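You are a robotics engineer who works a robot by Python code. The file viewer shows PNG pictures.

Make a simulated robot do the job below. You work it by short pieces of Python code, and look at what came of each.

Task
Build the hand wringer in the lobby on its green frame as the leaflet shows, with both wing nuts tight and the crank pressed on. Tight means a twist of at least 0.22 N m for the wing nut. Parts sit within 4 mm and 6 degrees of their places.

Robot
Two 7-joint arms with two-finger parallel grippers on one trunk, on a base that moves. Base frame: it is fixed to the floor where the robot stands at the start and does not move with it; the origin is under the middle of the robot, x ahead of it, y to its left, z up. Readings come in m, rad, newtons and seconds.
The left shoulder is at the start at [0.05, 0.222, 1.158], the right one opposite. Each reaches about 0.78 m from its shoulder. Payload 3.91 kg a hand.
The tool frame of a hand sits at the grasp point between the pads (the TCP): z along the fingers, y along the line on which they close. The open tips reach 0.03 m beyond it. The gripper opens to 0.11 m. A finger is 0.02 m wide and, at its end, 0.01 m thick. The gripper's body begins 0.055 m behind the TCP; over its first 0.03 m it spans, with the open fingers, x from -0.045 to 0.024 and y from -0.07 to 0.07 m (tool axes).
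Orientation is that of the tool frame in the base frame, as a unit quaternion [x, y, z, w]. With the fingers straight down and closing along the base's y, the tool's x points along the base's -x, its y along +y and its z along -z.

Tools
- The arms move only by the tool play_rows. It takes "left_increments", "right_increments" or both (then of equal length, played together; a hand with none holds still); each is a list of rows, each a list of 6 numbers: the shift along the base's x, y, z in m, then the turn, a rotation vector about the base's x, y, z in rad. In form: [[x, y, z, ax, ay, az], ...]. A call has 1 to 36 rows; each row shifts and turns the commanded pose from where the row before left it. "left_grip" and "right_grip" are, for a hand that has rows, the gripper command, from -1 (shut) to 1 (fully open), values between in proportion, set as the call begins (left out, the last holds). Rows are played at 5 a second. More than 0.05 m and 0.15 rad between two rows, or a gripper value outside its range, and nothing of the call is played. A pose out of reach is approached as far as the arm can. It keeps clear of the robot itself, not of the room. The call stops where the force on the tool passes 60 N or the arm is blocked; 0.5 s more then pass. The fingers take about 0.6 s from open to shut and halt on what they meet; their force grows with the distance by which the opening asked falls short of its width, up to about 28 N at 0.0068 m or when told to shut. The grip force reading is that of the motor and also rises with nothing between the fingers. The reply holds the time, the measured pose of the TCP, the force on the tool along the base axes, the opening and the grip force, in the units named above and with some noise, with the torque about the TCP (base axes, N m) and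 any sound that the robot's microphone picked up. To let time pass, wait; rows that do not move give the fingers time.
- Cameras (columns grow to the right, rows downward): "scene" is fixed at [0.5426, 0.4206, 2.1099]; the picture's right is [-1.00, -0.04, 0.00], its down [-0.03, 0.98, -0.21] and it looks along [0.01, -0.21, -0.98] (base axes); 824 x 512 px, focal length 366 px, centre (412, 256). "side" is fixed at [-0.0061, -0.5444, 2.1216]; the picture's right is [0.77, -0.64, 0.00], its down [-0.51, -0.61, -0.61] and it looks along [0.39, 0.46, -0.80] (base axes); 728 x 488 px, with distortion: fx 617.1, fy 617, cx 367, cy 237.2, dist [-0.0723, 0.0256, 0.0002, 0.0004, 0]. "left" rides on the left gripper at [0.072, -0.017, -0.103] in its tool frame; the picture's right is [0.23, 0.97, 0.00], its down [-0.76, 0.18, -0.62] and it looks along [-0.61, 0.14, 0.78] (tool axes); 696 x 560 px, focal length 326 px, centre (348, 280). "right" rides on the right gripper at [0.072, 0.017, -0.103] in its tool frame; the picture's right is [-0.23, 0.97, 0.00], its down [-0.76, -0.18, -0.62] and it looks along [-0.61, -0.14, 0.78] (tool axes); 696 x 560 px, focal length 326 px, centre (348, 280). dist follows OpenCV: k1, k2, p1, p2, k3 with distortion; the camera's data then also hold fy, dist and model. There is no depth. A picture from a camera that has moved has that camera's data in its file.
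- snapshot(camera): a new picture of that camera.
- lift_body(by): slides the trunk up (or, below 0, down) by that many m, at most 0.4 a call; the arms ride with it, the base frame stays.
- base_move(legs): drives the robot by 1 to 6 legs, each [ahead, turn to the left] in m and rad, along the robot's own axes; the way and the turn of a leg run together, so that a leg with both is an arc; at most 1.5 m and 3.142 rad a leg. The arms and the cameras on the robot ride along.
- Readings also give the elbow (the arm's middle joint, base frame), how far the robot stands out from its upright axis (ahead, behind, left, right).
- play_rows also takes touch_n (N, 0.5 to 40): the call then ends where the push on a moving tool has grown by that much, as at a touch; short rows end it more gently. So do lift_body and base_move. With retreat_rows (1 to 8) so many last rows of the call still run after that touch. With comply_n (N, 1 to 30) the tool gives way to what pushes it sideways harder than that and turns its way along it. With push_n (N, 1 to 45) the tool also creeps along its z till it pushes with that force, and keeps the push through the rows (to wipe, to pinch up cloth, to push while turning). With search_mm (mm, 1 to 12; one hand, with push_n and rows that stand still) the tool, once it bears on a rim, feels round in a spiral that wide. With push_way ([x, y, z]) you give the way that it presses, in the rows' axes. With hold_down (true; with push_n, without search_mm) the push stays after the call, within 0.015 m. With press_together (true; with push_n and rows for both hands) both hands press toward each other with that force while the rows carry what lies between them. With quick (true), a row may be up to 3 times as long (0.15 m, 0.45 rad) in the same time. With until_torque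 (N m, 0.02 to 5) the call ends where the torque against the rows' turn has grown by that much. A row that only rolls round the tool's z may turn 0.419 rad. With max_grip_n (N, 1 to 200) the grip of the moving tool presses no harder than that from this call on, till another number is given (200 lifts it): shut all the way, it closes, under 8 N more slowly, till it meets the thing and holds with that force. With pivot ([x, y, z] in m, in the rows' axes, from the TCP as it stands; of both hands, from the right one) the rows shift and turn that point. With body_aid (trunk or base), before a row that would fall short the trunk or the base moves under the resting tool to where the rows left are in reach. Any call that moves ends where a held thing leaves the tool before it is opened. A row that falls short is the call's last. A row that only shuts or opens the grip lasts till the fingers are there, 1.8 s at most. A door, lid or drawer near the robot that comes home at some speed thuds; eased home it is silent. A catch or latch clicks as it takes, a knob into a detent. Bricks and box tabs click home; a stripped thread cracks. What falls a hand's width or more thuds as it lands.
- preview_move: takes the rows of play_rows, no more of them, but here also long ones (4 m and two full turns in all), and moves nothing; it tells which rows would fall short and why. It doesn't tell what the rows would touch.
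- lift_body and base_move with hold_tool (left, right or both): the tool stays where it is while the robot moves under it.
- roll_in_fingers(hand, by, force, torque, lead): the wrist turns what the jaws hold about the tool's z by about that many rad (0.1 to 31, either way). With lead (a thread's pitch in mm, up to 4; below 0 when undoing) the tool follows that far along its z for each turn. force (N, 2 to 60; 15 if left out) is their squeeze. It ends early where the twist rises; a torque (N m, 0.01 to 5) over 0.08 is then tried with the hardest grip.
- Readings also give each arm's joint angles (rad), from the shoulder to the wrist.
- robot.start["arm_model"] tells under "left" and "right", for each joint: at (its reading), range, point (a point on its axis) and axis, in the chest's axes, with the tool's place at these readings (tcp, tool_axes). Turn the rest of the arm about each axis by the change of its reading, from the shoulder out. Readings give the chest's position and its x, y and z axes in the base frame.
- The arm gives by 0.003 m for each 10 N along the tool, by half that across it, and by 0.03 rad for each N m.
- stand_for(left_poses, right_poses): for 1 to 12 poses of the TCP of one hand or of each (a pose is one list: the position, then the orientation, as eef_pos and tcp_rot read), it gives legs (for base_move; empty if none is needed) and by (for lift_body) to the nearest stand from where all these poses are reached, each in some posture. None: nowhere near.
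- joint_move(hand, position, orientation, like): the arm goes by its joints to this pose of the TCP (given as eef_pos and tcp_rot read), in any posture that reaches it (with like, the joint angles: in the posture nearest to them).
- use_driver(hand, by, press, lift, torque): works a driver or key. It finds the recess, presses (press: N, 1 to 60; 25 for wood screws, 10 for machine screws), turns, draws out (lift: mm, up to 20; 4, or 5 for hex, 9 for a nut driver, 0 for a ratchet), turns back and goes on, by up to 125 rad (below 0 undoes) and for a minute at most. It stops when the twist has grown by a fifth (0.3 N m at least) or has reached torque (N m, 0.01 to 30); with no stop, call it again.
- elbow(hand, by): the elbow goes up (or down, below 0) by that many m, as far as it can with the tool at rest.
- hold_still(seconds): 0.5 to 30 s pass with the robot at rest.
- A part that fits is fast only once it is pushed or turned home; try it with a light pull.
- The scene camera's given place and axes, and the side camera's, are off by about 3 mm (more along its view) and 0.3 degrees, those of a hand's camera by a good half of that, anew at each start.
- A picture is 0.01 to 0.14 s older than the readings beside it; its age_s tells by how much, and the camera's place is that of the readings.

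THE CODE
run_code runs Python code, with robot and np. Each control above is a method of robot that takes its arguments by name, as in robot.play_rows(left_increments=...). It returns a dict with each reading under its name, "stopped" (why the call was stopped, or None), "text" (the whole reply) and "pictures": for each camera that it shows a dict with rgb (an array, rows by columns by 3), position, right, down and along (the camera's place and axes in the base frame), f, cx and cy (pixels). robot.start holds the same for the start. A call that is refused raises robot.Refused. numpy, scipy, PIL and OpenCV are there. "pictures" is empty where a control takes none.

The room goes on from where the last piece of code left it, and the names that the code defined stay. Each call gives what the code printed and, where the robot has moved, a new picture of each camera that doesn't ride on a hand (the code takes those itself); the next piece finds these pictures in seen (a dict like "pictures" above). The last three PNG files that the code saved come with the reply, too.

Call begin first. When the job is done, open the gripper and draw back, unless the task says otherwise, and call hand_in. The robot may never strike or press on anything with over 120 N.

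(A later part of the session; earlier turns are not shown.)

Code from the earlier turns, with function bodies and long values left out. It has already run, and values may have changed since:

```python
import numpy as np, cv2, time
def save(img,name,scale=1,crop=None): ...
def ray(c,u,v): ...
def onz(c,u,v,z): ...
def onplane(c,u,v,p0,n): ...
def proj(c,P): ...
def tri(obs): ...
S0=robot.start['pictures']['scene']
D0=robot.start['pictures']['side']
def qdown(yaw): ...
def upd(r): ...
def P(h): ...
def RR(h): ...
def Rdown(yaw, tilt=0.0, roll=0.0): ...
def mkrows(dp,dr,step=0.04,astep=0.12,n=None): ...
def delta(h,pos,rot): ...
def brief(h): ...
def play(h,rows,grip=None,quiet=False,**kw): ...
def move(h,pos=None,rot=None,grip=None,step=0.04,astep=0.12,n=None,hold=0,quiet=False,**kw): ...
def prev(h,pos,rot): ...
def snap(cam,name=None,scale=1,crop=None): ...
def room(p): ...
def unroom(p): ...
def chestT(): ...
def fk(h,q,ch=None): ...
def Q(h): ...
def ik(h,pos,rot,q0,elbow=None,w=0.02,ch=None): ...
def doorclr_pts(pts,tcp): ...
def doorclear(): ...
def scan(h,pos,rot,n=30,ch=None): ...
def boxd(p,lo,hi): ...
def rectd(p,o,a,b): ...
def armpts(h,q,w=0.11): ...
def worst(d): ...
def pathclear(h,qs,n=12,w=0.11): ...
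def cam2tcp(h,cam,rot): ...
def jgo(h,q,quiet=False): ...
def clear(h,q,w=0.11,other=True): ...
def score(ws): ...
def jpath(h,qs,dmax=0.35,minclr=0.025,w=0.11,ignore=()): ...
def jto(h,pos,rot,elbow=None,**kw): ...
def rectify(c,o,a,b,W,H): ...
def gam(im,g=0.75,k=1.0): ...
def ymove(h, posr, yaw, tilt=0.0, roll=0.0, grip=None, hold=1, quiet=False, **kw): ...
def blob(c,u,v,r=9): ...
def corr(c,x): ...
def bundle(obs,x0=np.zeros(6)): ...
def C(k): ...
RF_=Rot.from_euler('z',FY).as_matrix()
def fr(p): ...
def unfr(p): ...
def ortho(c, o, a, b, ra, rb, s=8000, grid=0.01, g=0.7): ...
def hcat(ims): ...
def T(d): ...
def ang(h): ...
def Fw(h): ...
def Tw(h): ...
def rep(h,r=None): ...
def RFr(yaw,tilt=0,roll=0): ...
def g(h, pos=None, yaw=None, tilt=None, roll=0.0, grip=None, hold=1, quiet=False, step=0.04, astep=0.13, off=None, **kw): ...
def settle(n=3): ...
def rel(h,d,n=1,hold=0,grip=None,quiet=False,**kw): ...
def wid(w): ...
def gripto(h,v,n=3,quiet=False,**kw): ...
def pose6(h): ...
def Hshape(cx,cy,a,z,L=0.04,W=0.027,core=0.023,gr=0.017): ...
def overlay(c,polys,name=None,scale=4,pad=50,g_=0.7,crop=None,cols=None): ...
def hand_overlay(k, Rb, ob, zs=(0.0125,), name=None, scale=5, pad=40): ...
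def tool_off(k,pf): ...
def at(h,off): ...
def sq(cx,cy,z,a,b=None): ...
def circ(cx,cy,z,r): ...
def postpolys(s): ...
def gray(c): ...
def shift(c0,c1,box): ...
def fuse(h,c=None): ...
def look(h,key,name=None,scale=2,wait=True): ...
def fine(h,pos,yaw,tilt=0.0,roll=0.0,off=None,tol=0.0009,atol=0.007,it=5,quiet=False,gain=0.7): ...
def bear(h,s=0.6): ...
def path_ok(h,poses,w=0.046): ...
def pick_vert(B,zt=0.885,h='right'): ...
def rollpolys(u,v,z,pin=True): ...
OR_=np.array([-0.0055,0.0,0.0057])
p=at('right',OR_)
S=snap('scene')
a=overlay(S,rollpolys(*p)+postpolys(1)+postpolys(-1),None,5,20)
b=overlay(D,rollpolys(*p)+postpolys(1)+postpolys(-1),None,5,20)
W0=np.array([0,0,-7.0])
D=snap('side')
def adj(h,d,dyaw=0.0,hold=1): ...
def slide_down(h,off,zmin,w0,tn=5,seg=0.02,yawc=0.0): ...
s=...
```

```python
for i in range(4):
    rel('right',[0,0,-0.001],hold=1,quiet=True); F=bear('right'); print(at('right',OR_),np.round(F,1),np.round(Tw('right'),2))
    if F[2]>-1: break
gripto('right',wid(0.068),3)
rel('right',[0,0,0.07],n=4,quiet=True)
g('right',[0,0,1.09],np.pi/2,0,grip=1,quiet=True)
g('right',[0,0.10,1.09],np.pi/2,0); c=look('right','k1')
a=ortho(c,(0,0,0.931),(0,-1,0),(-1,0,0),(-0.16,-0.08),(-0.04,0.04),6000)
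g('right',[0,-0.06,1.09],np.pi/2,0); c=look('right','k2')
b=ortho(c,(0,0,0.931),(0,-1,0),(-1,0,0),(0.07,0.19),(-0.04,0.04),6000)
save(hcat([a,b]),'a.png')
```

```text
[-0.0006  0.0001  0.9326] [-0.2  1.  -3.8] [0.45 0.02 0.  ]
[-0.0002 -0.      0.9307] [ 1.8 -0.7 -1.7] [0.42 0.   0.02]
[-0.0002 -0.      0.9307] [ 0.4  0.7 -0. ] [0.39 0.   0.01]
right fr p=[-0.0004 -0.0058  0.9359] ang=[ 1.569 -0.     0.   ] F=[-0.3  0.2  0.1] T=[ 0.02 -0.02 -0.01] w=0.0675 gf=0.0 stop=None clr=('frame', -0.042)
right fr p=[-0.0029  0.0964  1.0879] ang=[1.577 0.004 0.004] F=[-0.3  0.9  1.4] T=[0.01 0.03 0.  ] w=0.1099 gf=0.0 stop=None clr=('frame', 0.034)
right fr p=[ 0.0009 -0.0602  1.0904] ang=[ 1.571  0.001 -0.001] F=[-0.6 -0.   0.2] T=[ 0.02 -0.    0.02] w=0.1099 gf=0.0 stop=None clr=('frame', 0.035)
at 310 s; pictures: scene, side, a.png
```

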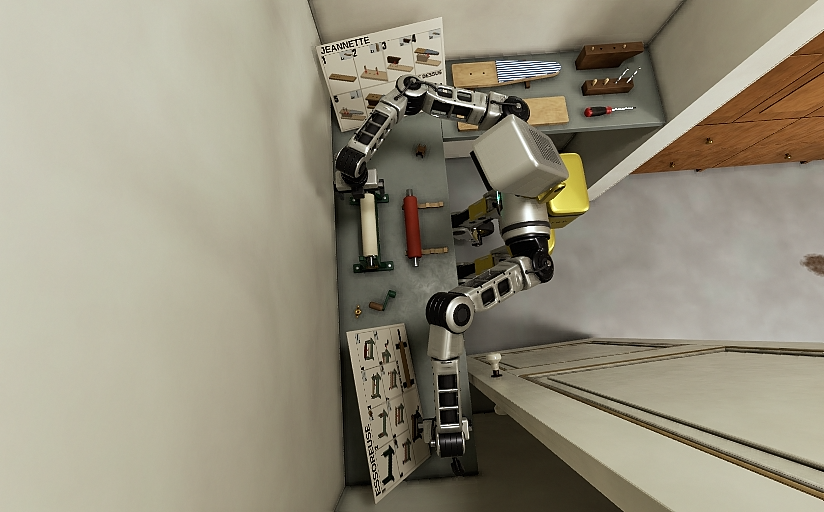

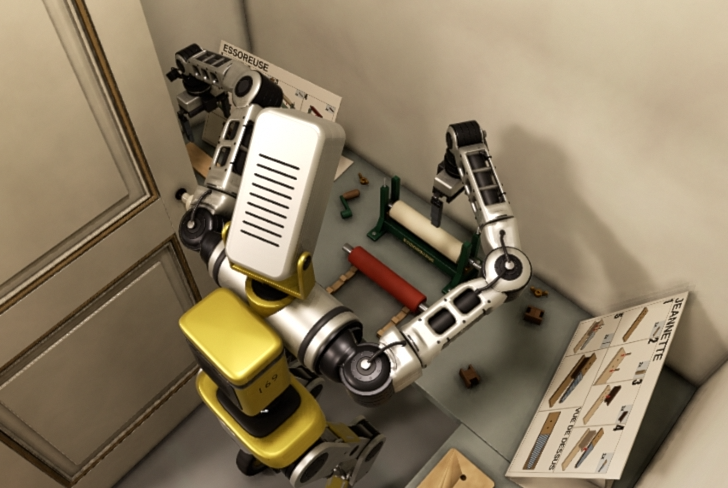

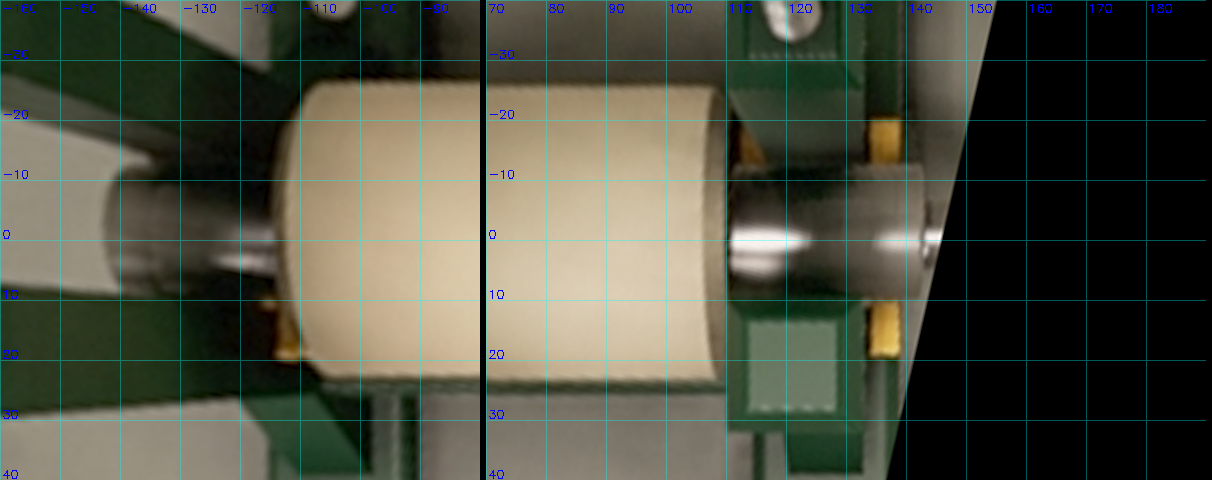

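```python
g('right',[-0.146,-0.05,1.06],np.pi/2,0,quiet=True)
g('right',[-0.146,-0.055,0.98],np.pi/2,0); c=look('right','rr0')
a=ortho(c,(0,0,0.882),(0,-1,0),(-1,0,0),(-0.15,0.15),(0.105,0.19),4500)
g('right',[-0.146,0.0025,0.955],np.pi/2,0,grip=wid(0.068)); c=look('right','rr1')
b=ortho(c,(0,0,0.882),(0,-1,0),(-1,0,0),(-0.15,0.15),(0.105,0.19),4500)
save(np.vstack([a,b]),'a.png')
```

```text
right fr p=[-0.1433 -0.055   0.9775] ang=[ 1.571 -0.     0.   ] F=[ 0.6 -0.5 -0.4] T=[0.03 0.05 0.  ] w=0.1099 gf=0.0 stop=None clr=('frame', 0.034)
right fr p=[-0.1489  0.0016  0.9561] ang=[ 1.569 -0.     0.   ] F=[-0.6 -0.1 -0.1] T=[-0.04 -0.02 -0.01] w=0.0684 gf=0.2 stop=None clr=('frame', 0.04)
at 315 s; pictures: scene, side, a.png
```

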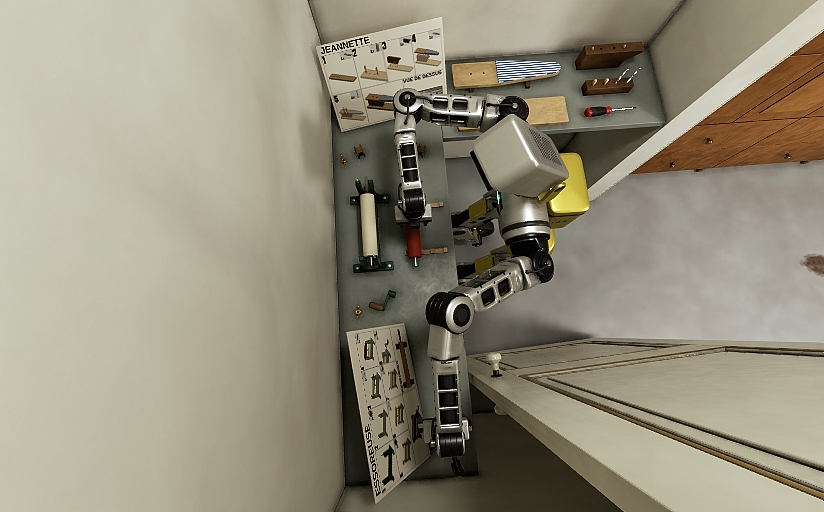

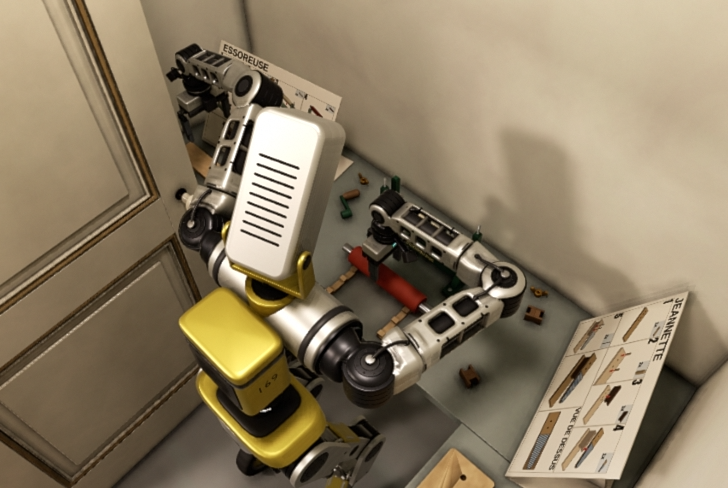

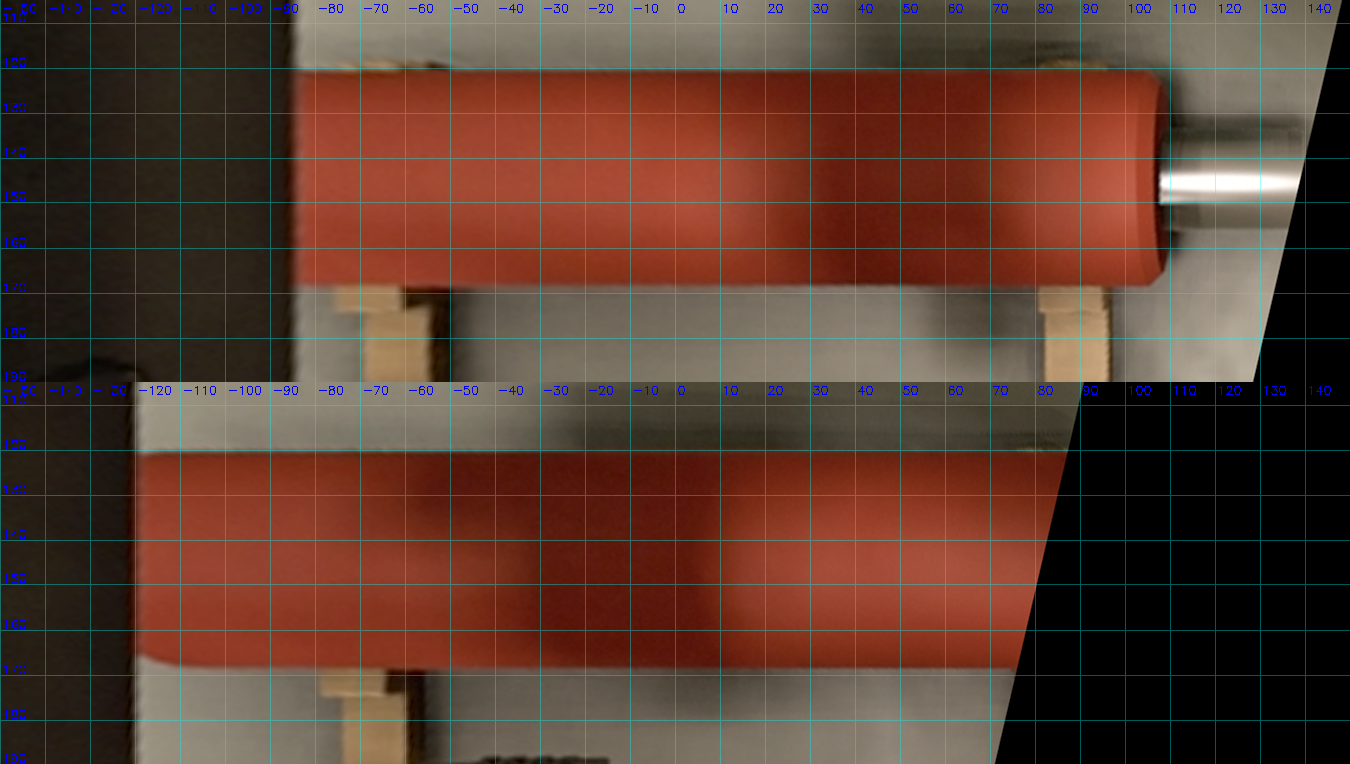

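```python
g('right',[-0.145,0.002,0.925],np.pi/2,0,quiet=True)
fine('right',[-0.145,0.002,0.92],np.pi/2,it=3,atol=0.004)
z=fr(P('right'))[2]; rel('right',[0,0,0.889-z],n=6,hold=1,touch_n=5,quiet=True)
gripto('right',-1,4)
c=look('right','rr2')
OR_=tool_off('rr2',(-0.145,0.002,0.882)); OR_[1]=0; print(OR_)
rel('right',[0,0,0.015],n=4,hold=2,quiet=True); W0=bear('right',1)*[0,0,1]; print(W0,Tw('right'))
g('right',[-0.135,0.0,0.98],np.pi/2,0,off=OR_,step=0.02,quiet=True)
g('right',[-0.10,0.0,1.075],np.pi/2,0,off=OR_,step=0.025,quiet=True)
g('right',[0.0,0.0,1.075],np.pi/2,0,off=OR_,step=0.025,quiet=True)
g('right',[0.0,0.0,1.045],np.pi/2,0,off=OR_,step=0.01,quiet=True,touch_n=5)
fine('right',[0,0,1.035],np.pi/2,off=OR_,atol=0.004)
s=slide_down('right',OR_,0.97,W0,tn=6,yawc=0.012)
rep('right')
```

```text
fine 2 [-0.64 -0.46 -1.61] 0.0026
right fr p=[-0.1465  0.0031  0.8887] ang=[ 1.571  0.001 -0.001] F=[-0.  -0.1 -0.5] T=[-0.01  0.    0.  ] w=0.0475 gf=27.5 stop=None clr=('table', 0.001)
[0.0007 0.     0.007 ]
[ 0.    0.   -6.97] [ 0.0175 -0.0222  0.03  ]
fine 5 [ 1.06 -0.98 -0.2 ] 0.0084
[-0.0011 -0.0003  1.0149] [-0.3  0.3  0.4] [-0.   -0.02  0.  ] 
[-0.0014  0.0008  0.9943] [ 2.1 -0.9  0.3] [ 0.08 -0.01 -0.17] 
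[-0.0003 -0.0014  0.9787] [-0.4 -0.1  1.7] [ 0.08 -0.01  0.03] STOP
right fr p=[-0.0003 -0.0007  0.9857] ang=[ 1.571  0.003 -0.003] F=[-1.  -0.5 -5. ] T=[ 0.08 -0.01  0.03] w=0.0475 gf=28.4 stop=None clr=('frame', -0.012)
at 340 s; pictures: scene, side
```

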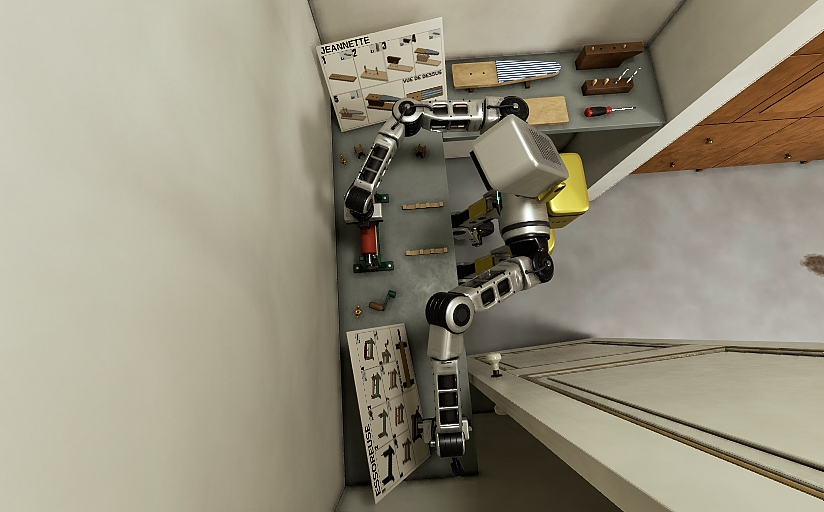

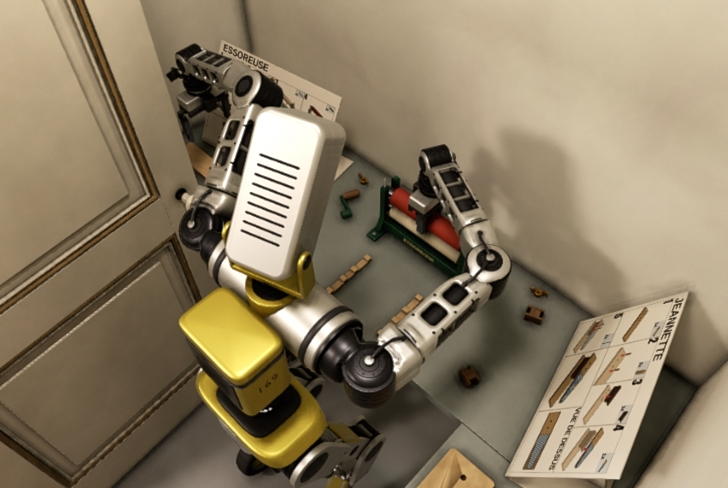

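```python
for i in range(4):
    rel('right',[0,0,-0.001],hold=1,quiet=True); F=bear('right'); print(at('right',OR_),np.round(F,1),np.round(Tw('right'),2))
    if F[2]>-1.5: break
gripto('right',wid(0.068),3)
rel('right',[0,0,0.06],n=4,quiet=True)
g('right',[0,0,1.10],np.pi/2,0,grip=1,quiet=True)
g('right',[0,-0.05,1.10],np.pi/2,0); c=look('right','k3')
b=ortho(c,(0,0,0.979),(0,-1,0),(-1,0,0),(0.08,0.15),(-0.04,0.04),7000)
g('right',[-0.02,0.05,1.10],-np.pi/2,0); c=look('right','k4')
a=ortho(c,(0,0,0.979),(0,-1,0),(-1,0,0),(-0.15,-0.08),(-0.04,0.04),7000)
save(hcat([a,b]),'a.png'); print(Q('right'))
```

```text
[-0.0002 -0.0012  0.9787] [-1. -3. -3.] [0.09 0.04 0.08]
[-0.0003 -0.0012  0.9787] [-0.7 -1.2 -0.8] [0.11 0.05 0.02]
right fr p=[-0.0002 -0.0006  0.9858] ang=[ 1.571  0.003 -0.003] F=[ 0.2  0.5 -0.4] T=[-0.02  0.    0.02] w=0.0678 gf=0.1 stop=None clr=('frame', -0.008)
right fr p=[ 0.0026 -0.0507  1.0989] ang=[ 1.569 -0.004  0.007] F=[-0.7  0.4  0.1] T=[-0.05  0.02 -0.01] w=0.1099 gf=0.1 stop=None clr=('frame', 0.042)
right fr p=[-0.0213  0.0522  1.0984] ang=[-1.576  0.001 -0.007] F=[-0.  -0.3  0.1] T=[-0.02 -0.04 -0.01] w=0.1099 gf=0.1 stop=None clr=('frame', 0.039)
[ 1.88  -0.054 -1.574  1.028  1.855 -1.714  2.67 ]
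at 354 s; pictures: scene, side, a.png
```

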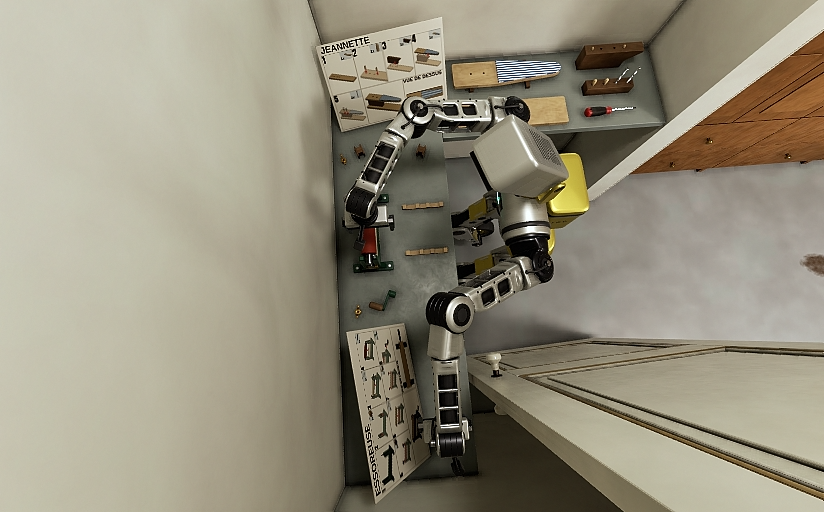

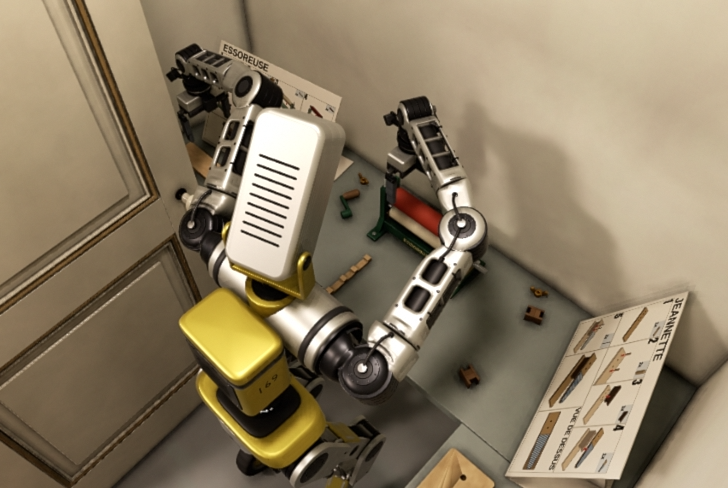

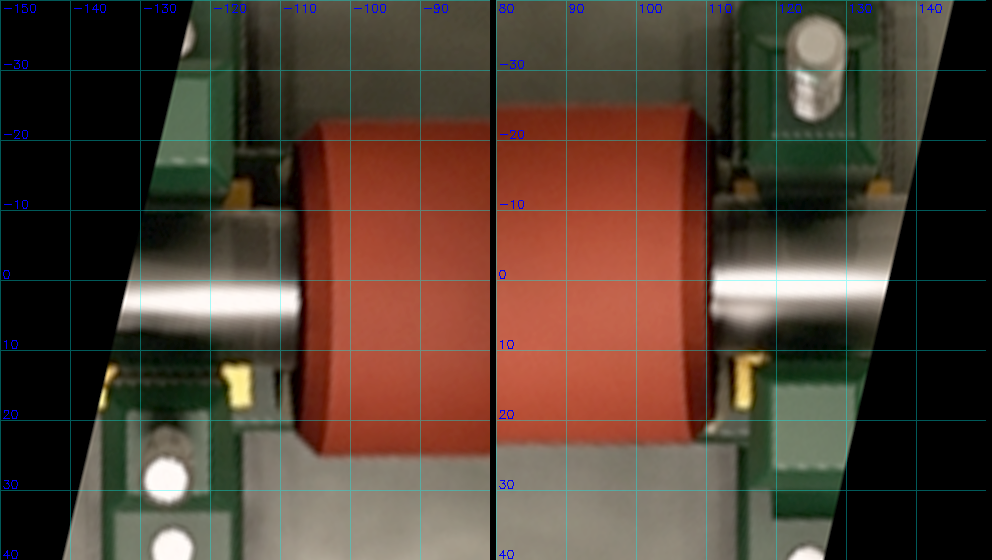

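```python
g('right',[0.0,-0.0015,1.04],-np.pi/2,0,grip=wid(0.066),quiet=True)
fine('right',[0.0,-0.0015,1.03],-np.pi/2,it=2)
z=fr(P('right'))[2]; rel('right',[0,0,0.986-z],n=8,hold=1,touch_n=5,quiet=True)
gripto('right',-1,4)
c=look('right','n0'); print(fr(c['tcp']))
rel('right',[0,0,0.005],n=2,hold=2,quiet=True); c=look('right','n1'); print(fr(c['tcp']),bear('right'))
rel('right',[0,0.0016,0],n=1,hold=2,quiet=True); c=look('right','n2'); print(fr(c['tcp']),bear('right'))
rel('right',[0,0,-0.008],n=4,touch_n=5,quiet=True); c=look('right','n3'); print(fr(c['tcp']),bear('right'))
gripto('right',wid(0.068),3)
rel('right',[0,0,0.06],n=4,quiet=True)
g('right',[0,0.05,1.10],-np.pi/2,0,grip=1); c=look('right','k4')
a=ortho(c,(0,0,0.979),(0,-1,0),(-1,0,0),(-0.15,-0.08),(-0.04,0.04),7000)
g('right',[-0.02,-0.05,1.10],np.pi/2,0); c=look('right','k3')
b=ortho(c,(0,0,0.979),(0,-1,0),(-1,0,0),(0.08,0.15),(-0.04,0.04),7000)
save(hcat([a,b]),'a.png')
```

```text
fine 2 [-0.26  1.5   0.09] 0.0051
right fr p=[ 0.0011 -0.0026  0.9882] ang=[-1.576 -0.001  0.007] F=[-0.7 -0.2  1. ] T=[-0.01  0.03  0.  ] w=0.0473 gf=28.5 stop=None clr=('frame', -0.012)
[ 0.0007 -0.0024  0.9876]
[-0.0009 -0.002   0.9892] [ 1.365  -0.7161 -7.34  ]
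[0.0001 0.0002 0.9905] [ 1.9745 -0.5871 -7.1   ]
right fr p=[-0.0001 -0.0013  0.9856] ang=[-1.576 -0.001  0.004] F=[-0.9 -1.1  0.3] T=[ 0.    0.01 -0.04] w=0.0473 gf=28.0 stop=stopped in row 4 (right hand): the force on the tool changed by as much as was asked; the commanded pose now lies on the row's line, as far along as the tool got clr=('frame', -0.012)
   >> stopped in row 4 (right hand): the force on the tool changed by as much as was asked; the commanded pose now lies on the row's line, as far along as the tool got
[-0.0007 -0.0002  0.9864] [ 0.0288 -0.8594  0.25  ]
right fr p=[-0.0002 -0.0013  0.9855] ang=[-1.576 -0.001  0.004] F=[ 0.4 -0.1 -0.2] T=[0.01 0.01 0.  ] w=0.0673 gf=0.0 stop=None clr=('frame', -0.007)
right fr p=[0.0022 0.0483 1.0998] ang=[-1.566 -0.001  0.001] F=[ 0.5 -0.8 -0.6] T=[ 0.02 -0.01  0.02] w=0.1099 gf=0.0 stop=None clr=('frame', 0.043)
right fr p=[-0.0217 -0.0532  1.0989] ang=[ 1.569 -0.    -0.006] F=[-0.4 -0.2 -0.7] T=[0.03 0.02 0.  ] w=0.1099 gf=0.0 stop=None clr=('frame', 0.039)
at 376 s; pictures: scene, side, a.png
```

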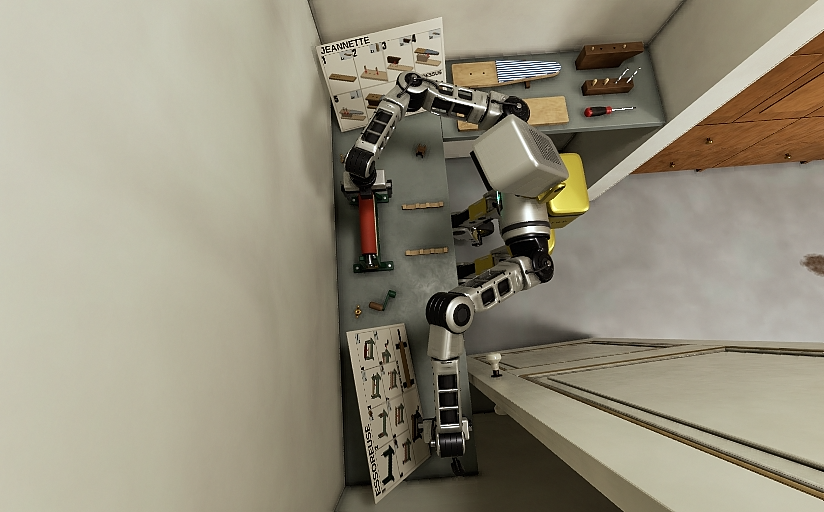

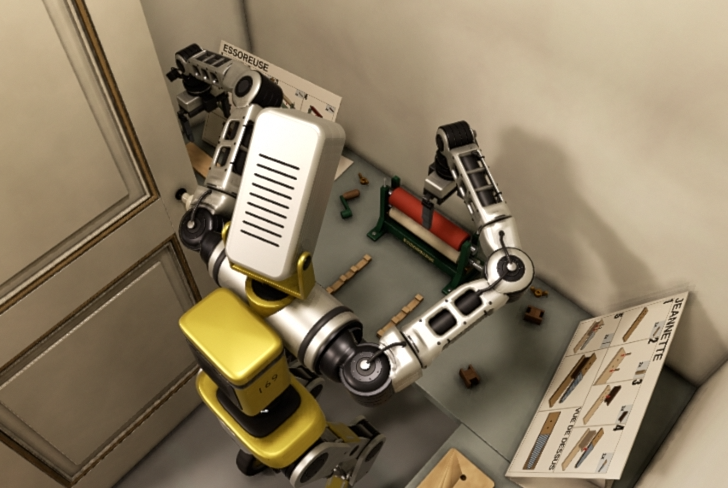

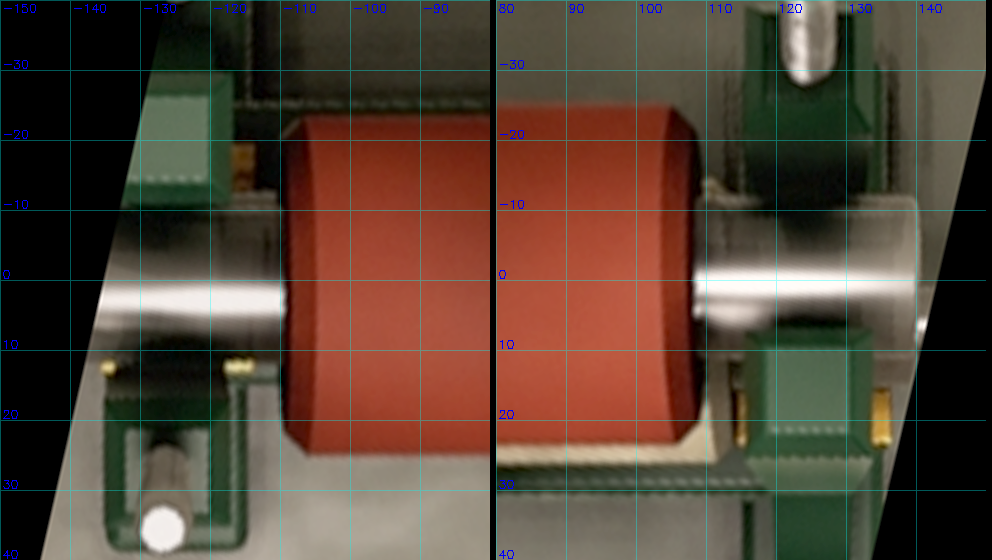

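```python
g('right',[-0.12,-0.25,1.08],1.3,0,grip=wid(0.046),quiet=True)
BC=(-0.204,-0.2975,1.21); BD=(0.0253,-0.3135,1.913)
g('right',[BC[0],BC[1],0.94],BC[2],0); c=look('right','pC')
a=overlay(c,[Hshape(*BC,0.875),Hshape(*BC,0.85)],None,5,40,cols=[(0,255,255),(255,0,255)],g_=0.55)
g('right',[-0.06,-0.31,0.95],0.35,0.35); c=look('right','pD0')
b=overlay(c,[Hshape(*BD,0.875)],None,5,40,g_=0.55)
g('right',[BD[0],BD[1],0.95],BD[2],0,quiet=True);g('right',[BD[0],BD[1],0.93],BD[2],0); c=look('right','pD')
d=overlay(c,[Hshape(*BD,0.875),Hshape(*BD,0.85)],None,5,40,cols=[(0,255,255),(255,0,255)],g_=0.55)
save(hcat([a,d]),'a.png'); save(b,'b.png')
```

```text
right fr p=[-0.2044 -0.2979  0.9382] ang=[ 1.207 -0.004  0.001] F=[-0.5 -0.6  0.8] T=[-0.04  0.   -0.03] w=0.0462 gf=0.0 stop=None clr=('table', 0.051)
right fr p=[-0.0613 -0.3118  0.9481] ang=[ 0.354  0.346 -0.005] F=[0.1 0.5 0.7] T=[0.03 0.01 0.  ] w=0.0462 gf=0.0 stop=None clr=('table', 0.061)
right fr p=[ 0.0268 -0.3131  0.9301] ang=[1.913 0.004 0.   ] F=[-0.5  0.2  0.7] T=[ 0.01 -0.05  0.  ] w=0.0462 gf=0.2 stop=None clr=('wall', 0.024)
at 387 s; pictures: scene, side, a.png, b.png
```

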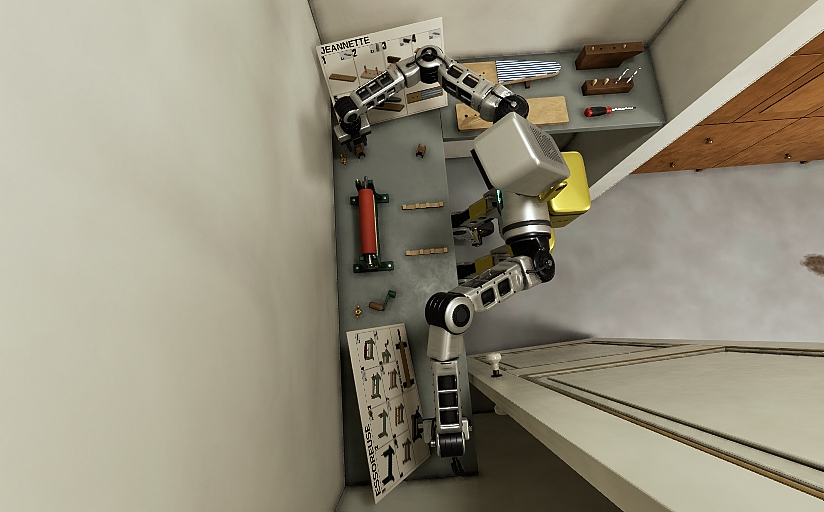

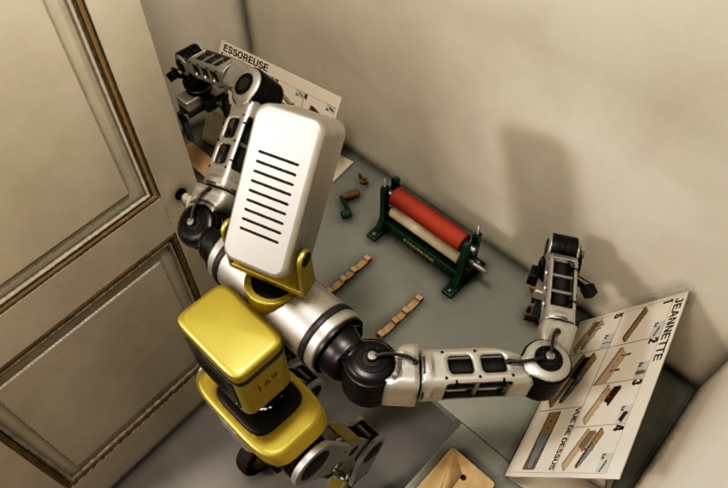

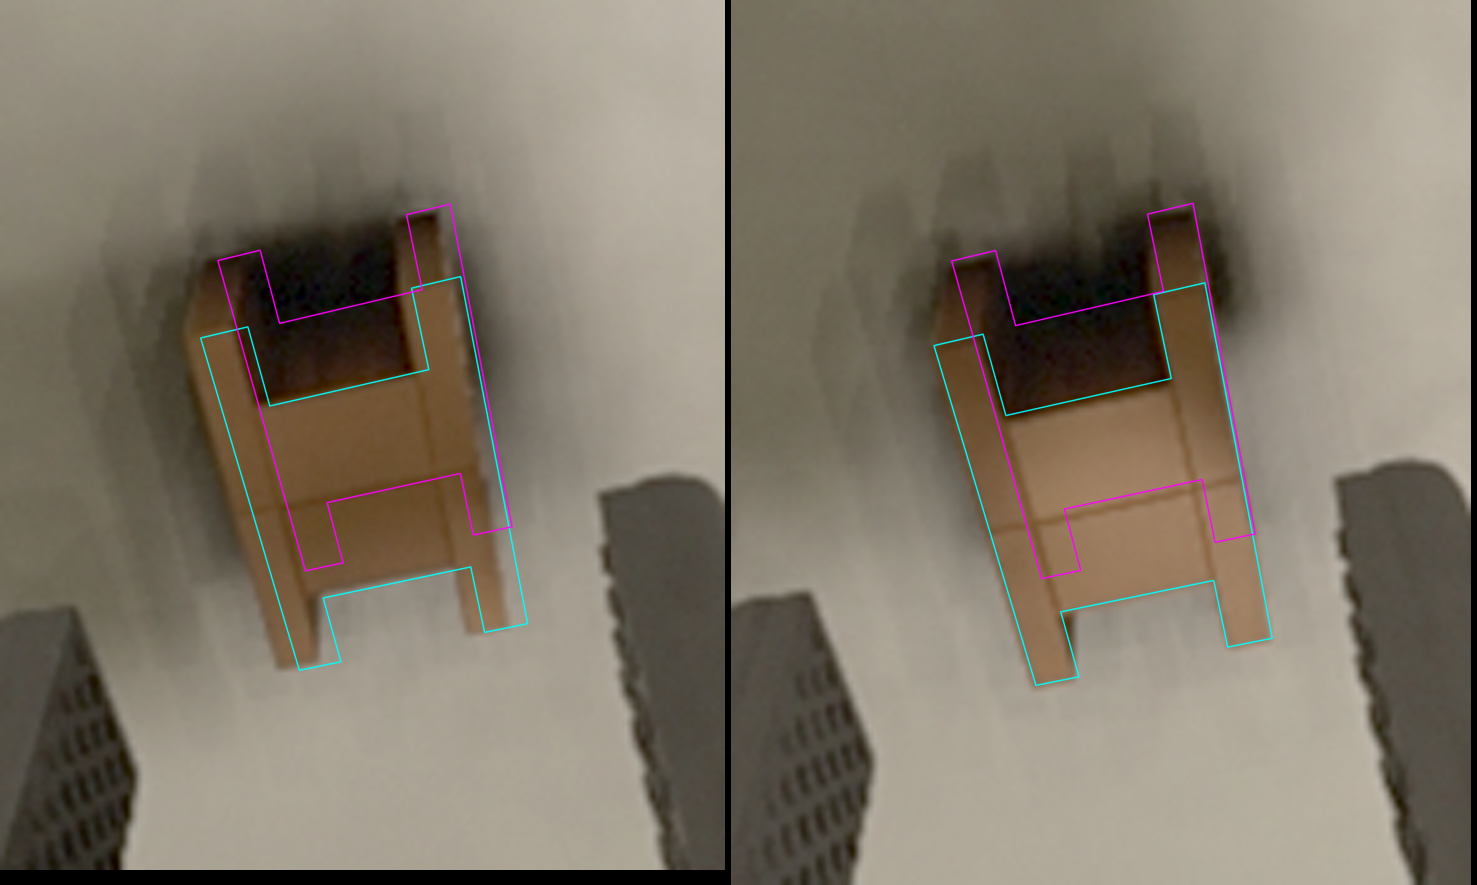

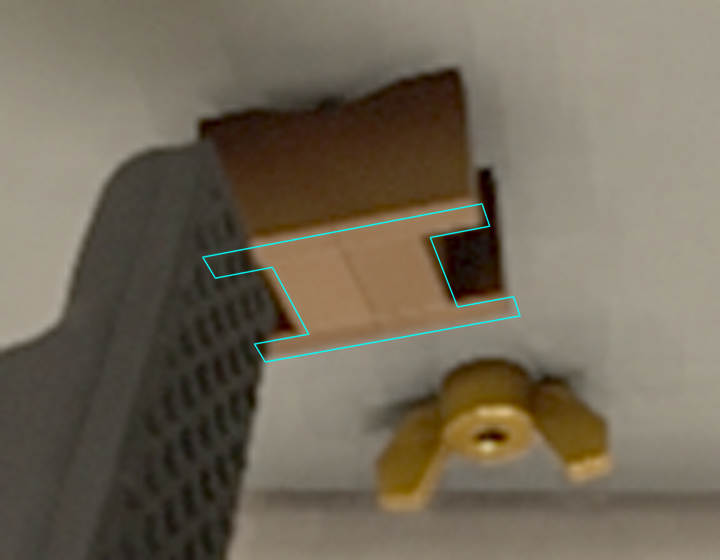

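```python
BD=(0.0251,-0.3132,1.913)
pick_vert(BD,0.895)
c=look('right','pD2')
a=ortho(c,(BD[0],BD[1],0.875),(np.cos(BD[2]),np.sin(BD[2]),0),(np.sin(BD[2]),-np.cos(BD[2]),0),(-0.035,0.035),(-0.025,0.025),10000,g=0.55)
OD_=tool_off('pD2',(BD[0],BD[1],0.850)); print(OD_); OD_[1]=0
rel('right',[-0.02,0,0.06],n=3,quiet=True)
g('right',[-0.03,-0.26,1.07],1.0,0,off=OD_,quiet=True)
g('right',[0,-0.125,1.06],0,0,off=OD_,quiet=True)
g('right',[0,-0.125,1.048],0,0,off=OD_)
c=look('right','iD0'); p=at('right',OD_); print(p)
b=overlay(c,postpolys(-1)+[Hshape(p[0],p[1],0,p[2]+0.025)],None,4,40,g_=0.55)
save(hcat([a,b]),'a.png')
```

```text
fine 3 [ 1.26  0.92 -1.47] 0.0038
right fr p=[ 0.025  -0.3138  0.8955] ang=[1.913 0.004 0.   ] F=[-0.1  0.3  0.5] T=[-0.02  0.02  0.02] w=0.0268 gf=28.6 stop=None clr=('table', 0.008)
[-0.0003  0.0001  0.0451]
right fr p=[ 0.0017 -0.1252  1.0924] ang=[ 0.004 -0.002  0.   ] F=[-0.3  0.5 -0.5] T=[ 0.02 -0.    0.01] w=0.0268 gf=27.7 stop=None clr=('frame', 0.03)
[ 0.0019 -0.1249  1.0482]
at 398 s; pictures: scene, side, a.png
```

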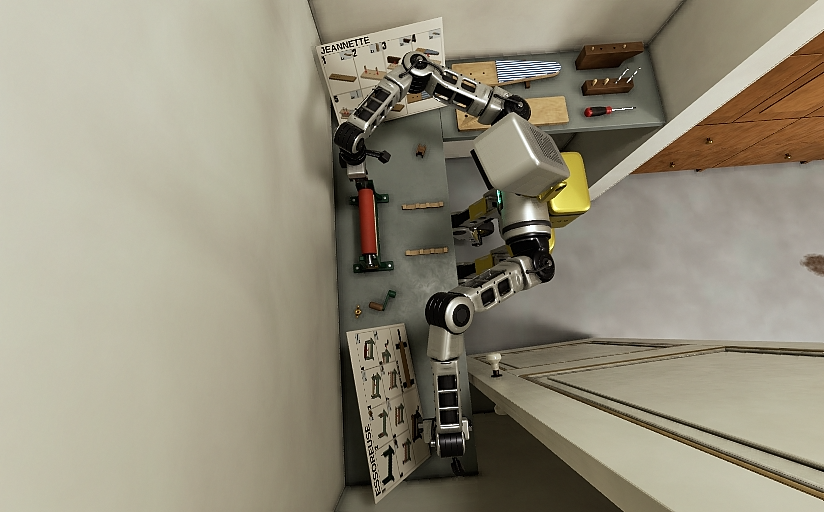

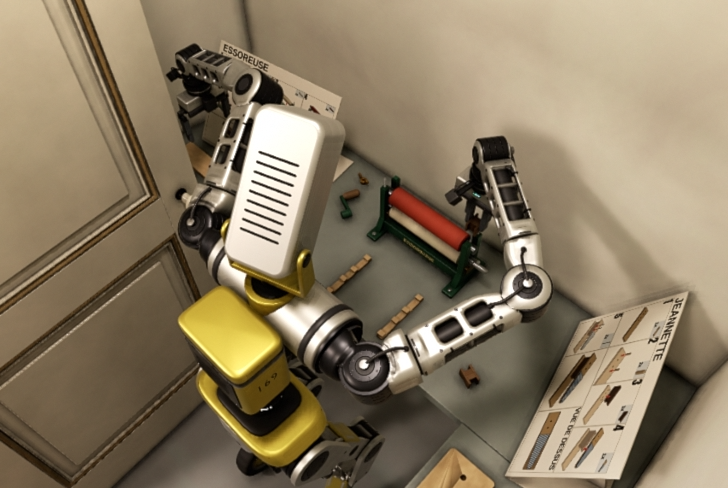

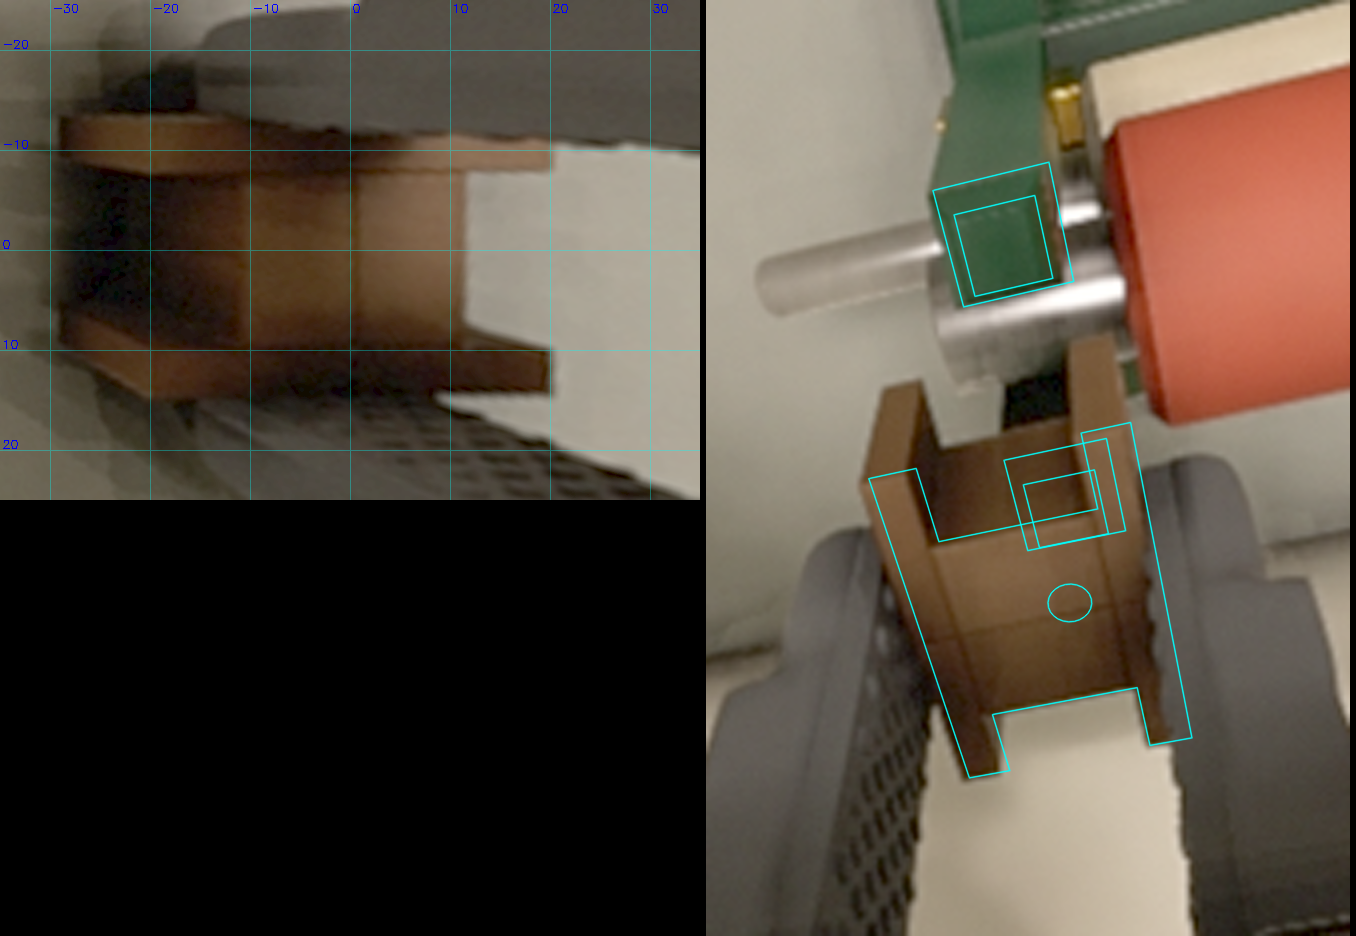

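```python
S=seen['scene']; D=seen['side']
save(hcat([S0['rgb'][0:150,305:465],S['rgb'][0:150,305:465]]),'a.png',4)
save(hcat([D0['rgb'][280:488,490:710],D['rgb'][280:488,490:710]]),'b.png',3)
```

```text
at 398 s; pictures: a.png, b.png
```

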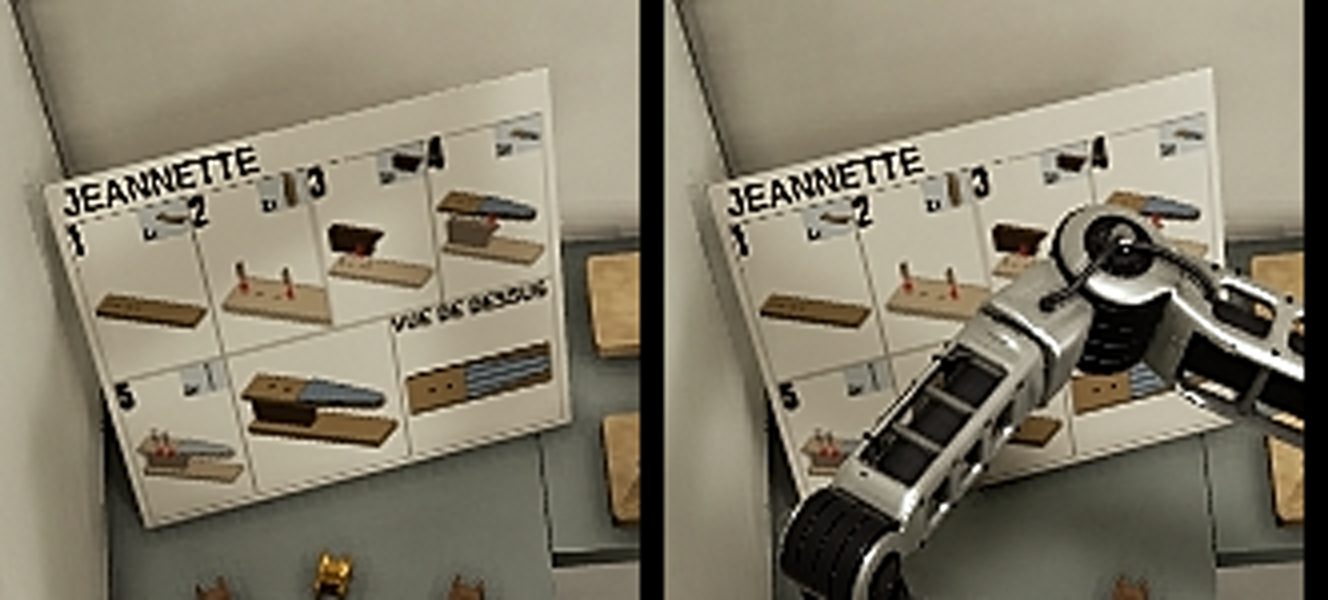

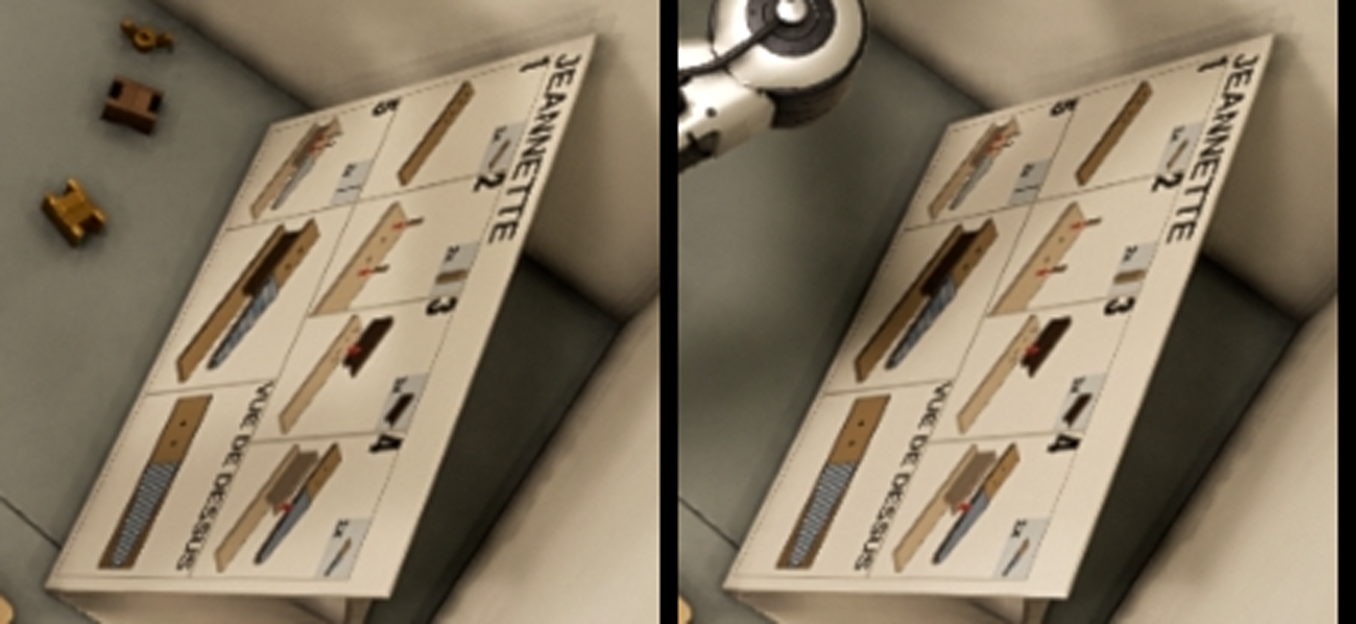

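```python
g('right',[0,-0.125,1.025],0,0,off=OD_,quiet=True,step=0.006,touch_n=4)
fine('right',[0,-0.125,1.021],0,off=OD_,it=3)
W0=np.array([0,0,-0.3])
s=slide_down('right',OD_,0.98,W0,tn=4,seg=0.014)
z=at('right',OD_)[2]
if z<0.992:
    gripto('right',wid(0.04),3,quiet=True); rel('right',[0,0,0.05],n=3,hold=1)
c=look('right','iD1'); overlay(c,postpolys(-1)[:2]+[Hshape(0,-0.125,0,1.010)],'a.png',6,40,g_=0.55);
```

```text
fine 2 [0.71 0.01 1.15] 0.004
[ 0.     -0.1243  1.0054] [-0.2 -0.2  0.2] [ 0.04  0.01 -0.02] 
[ 0.0006 -0.1242  0.9907] [ 0.  -0.3  0.2] [0.01 0.03 0.01] 
[ 0.0004 -0.1237  0.9889] [-0.1 -0.4  1. ] [-0.03  0.03 -0.04] STOP
right fr p=[-0.0028 -0.1234  1.0825] ang=[-0.004  0.002 -0.002] F=[ 0.3  0.2 -0.1] T=[-0.03  0.    0.  ] w=0.0398 gf=0.0 stop=None clr=('frame', 0.02)
at 409 s; pictures: scene, side, a.png
```

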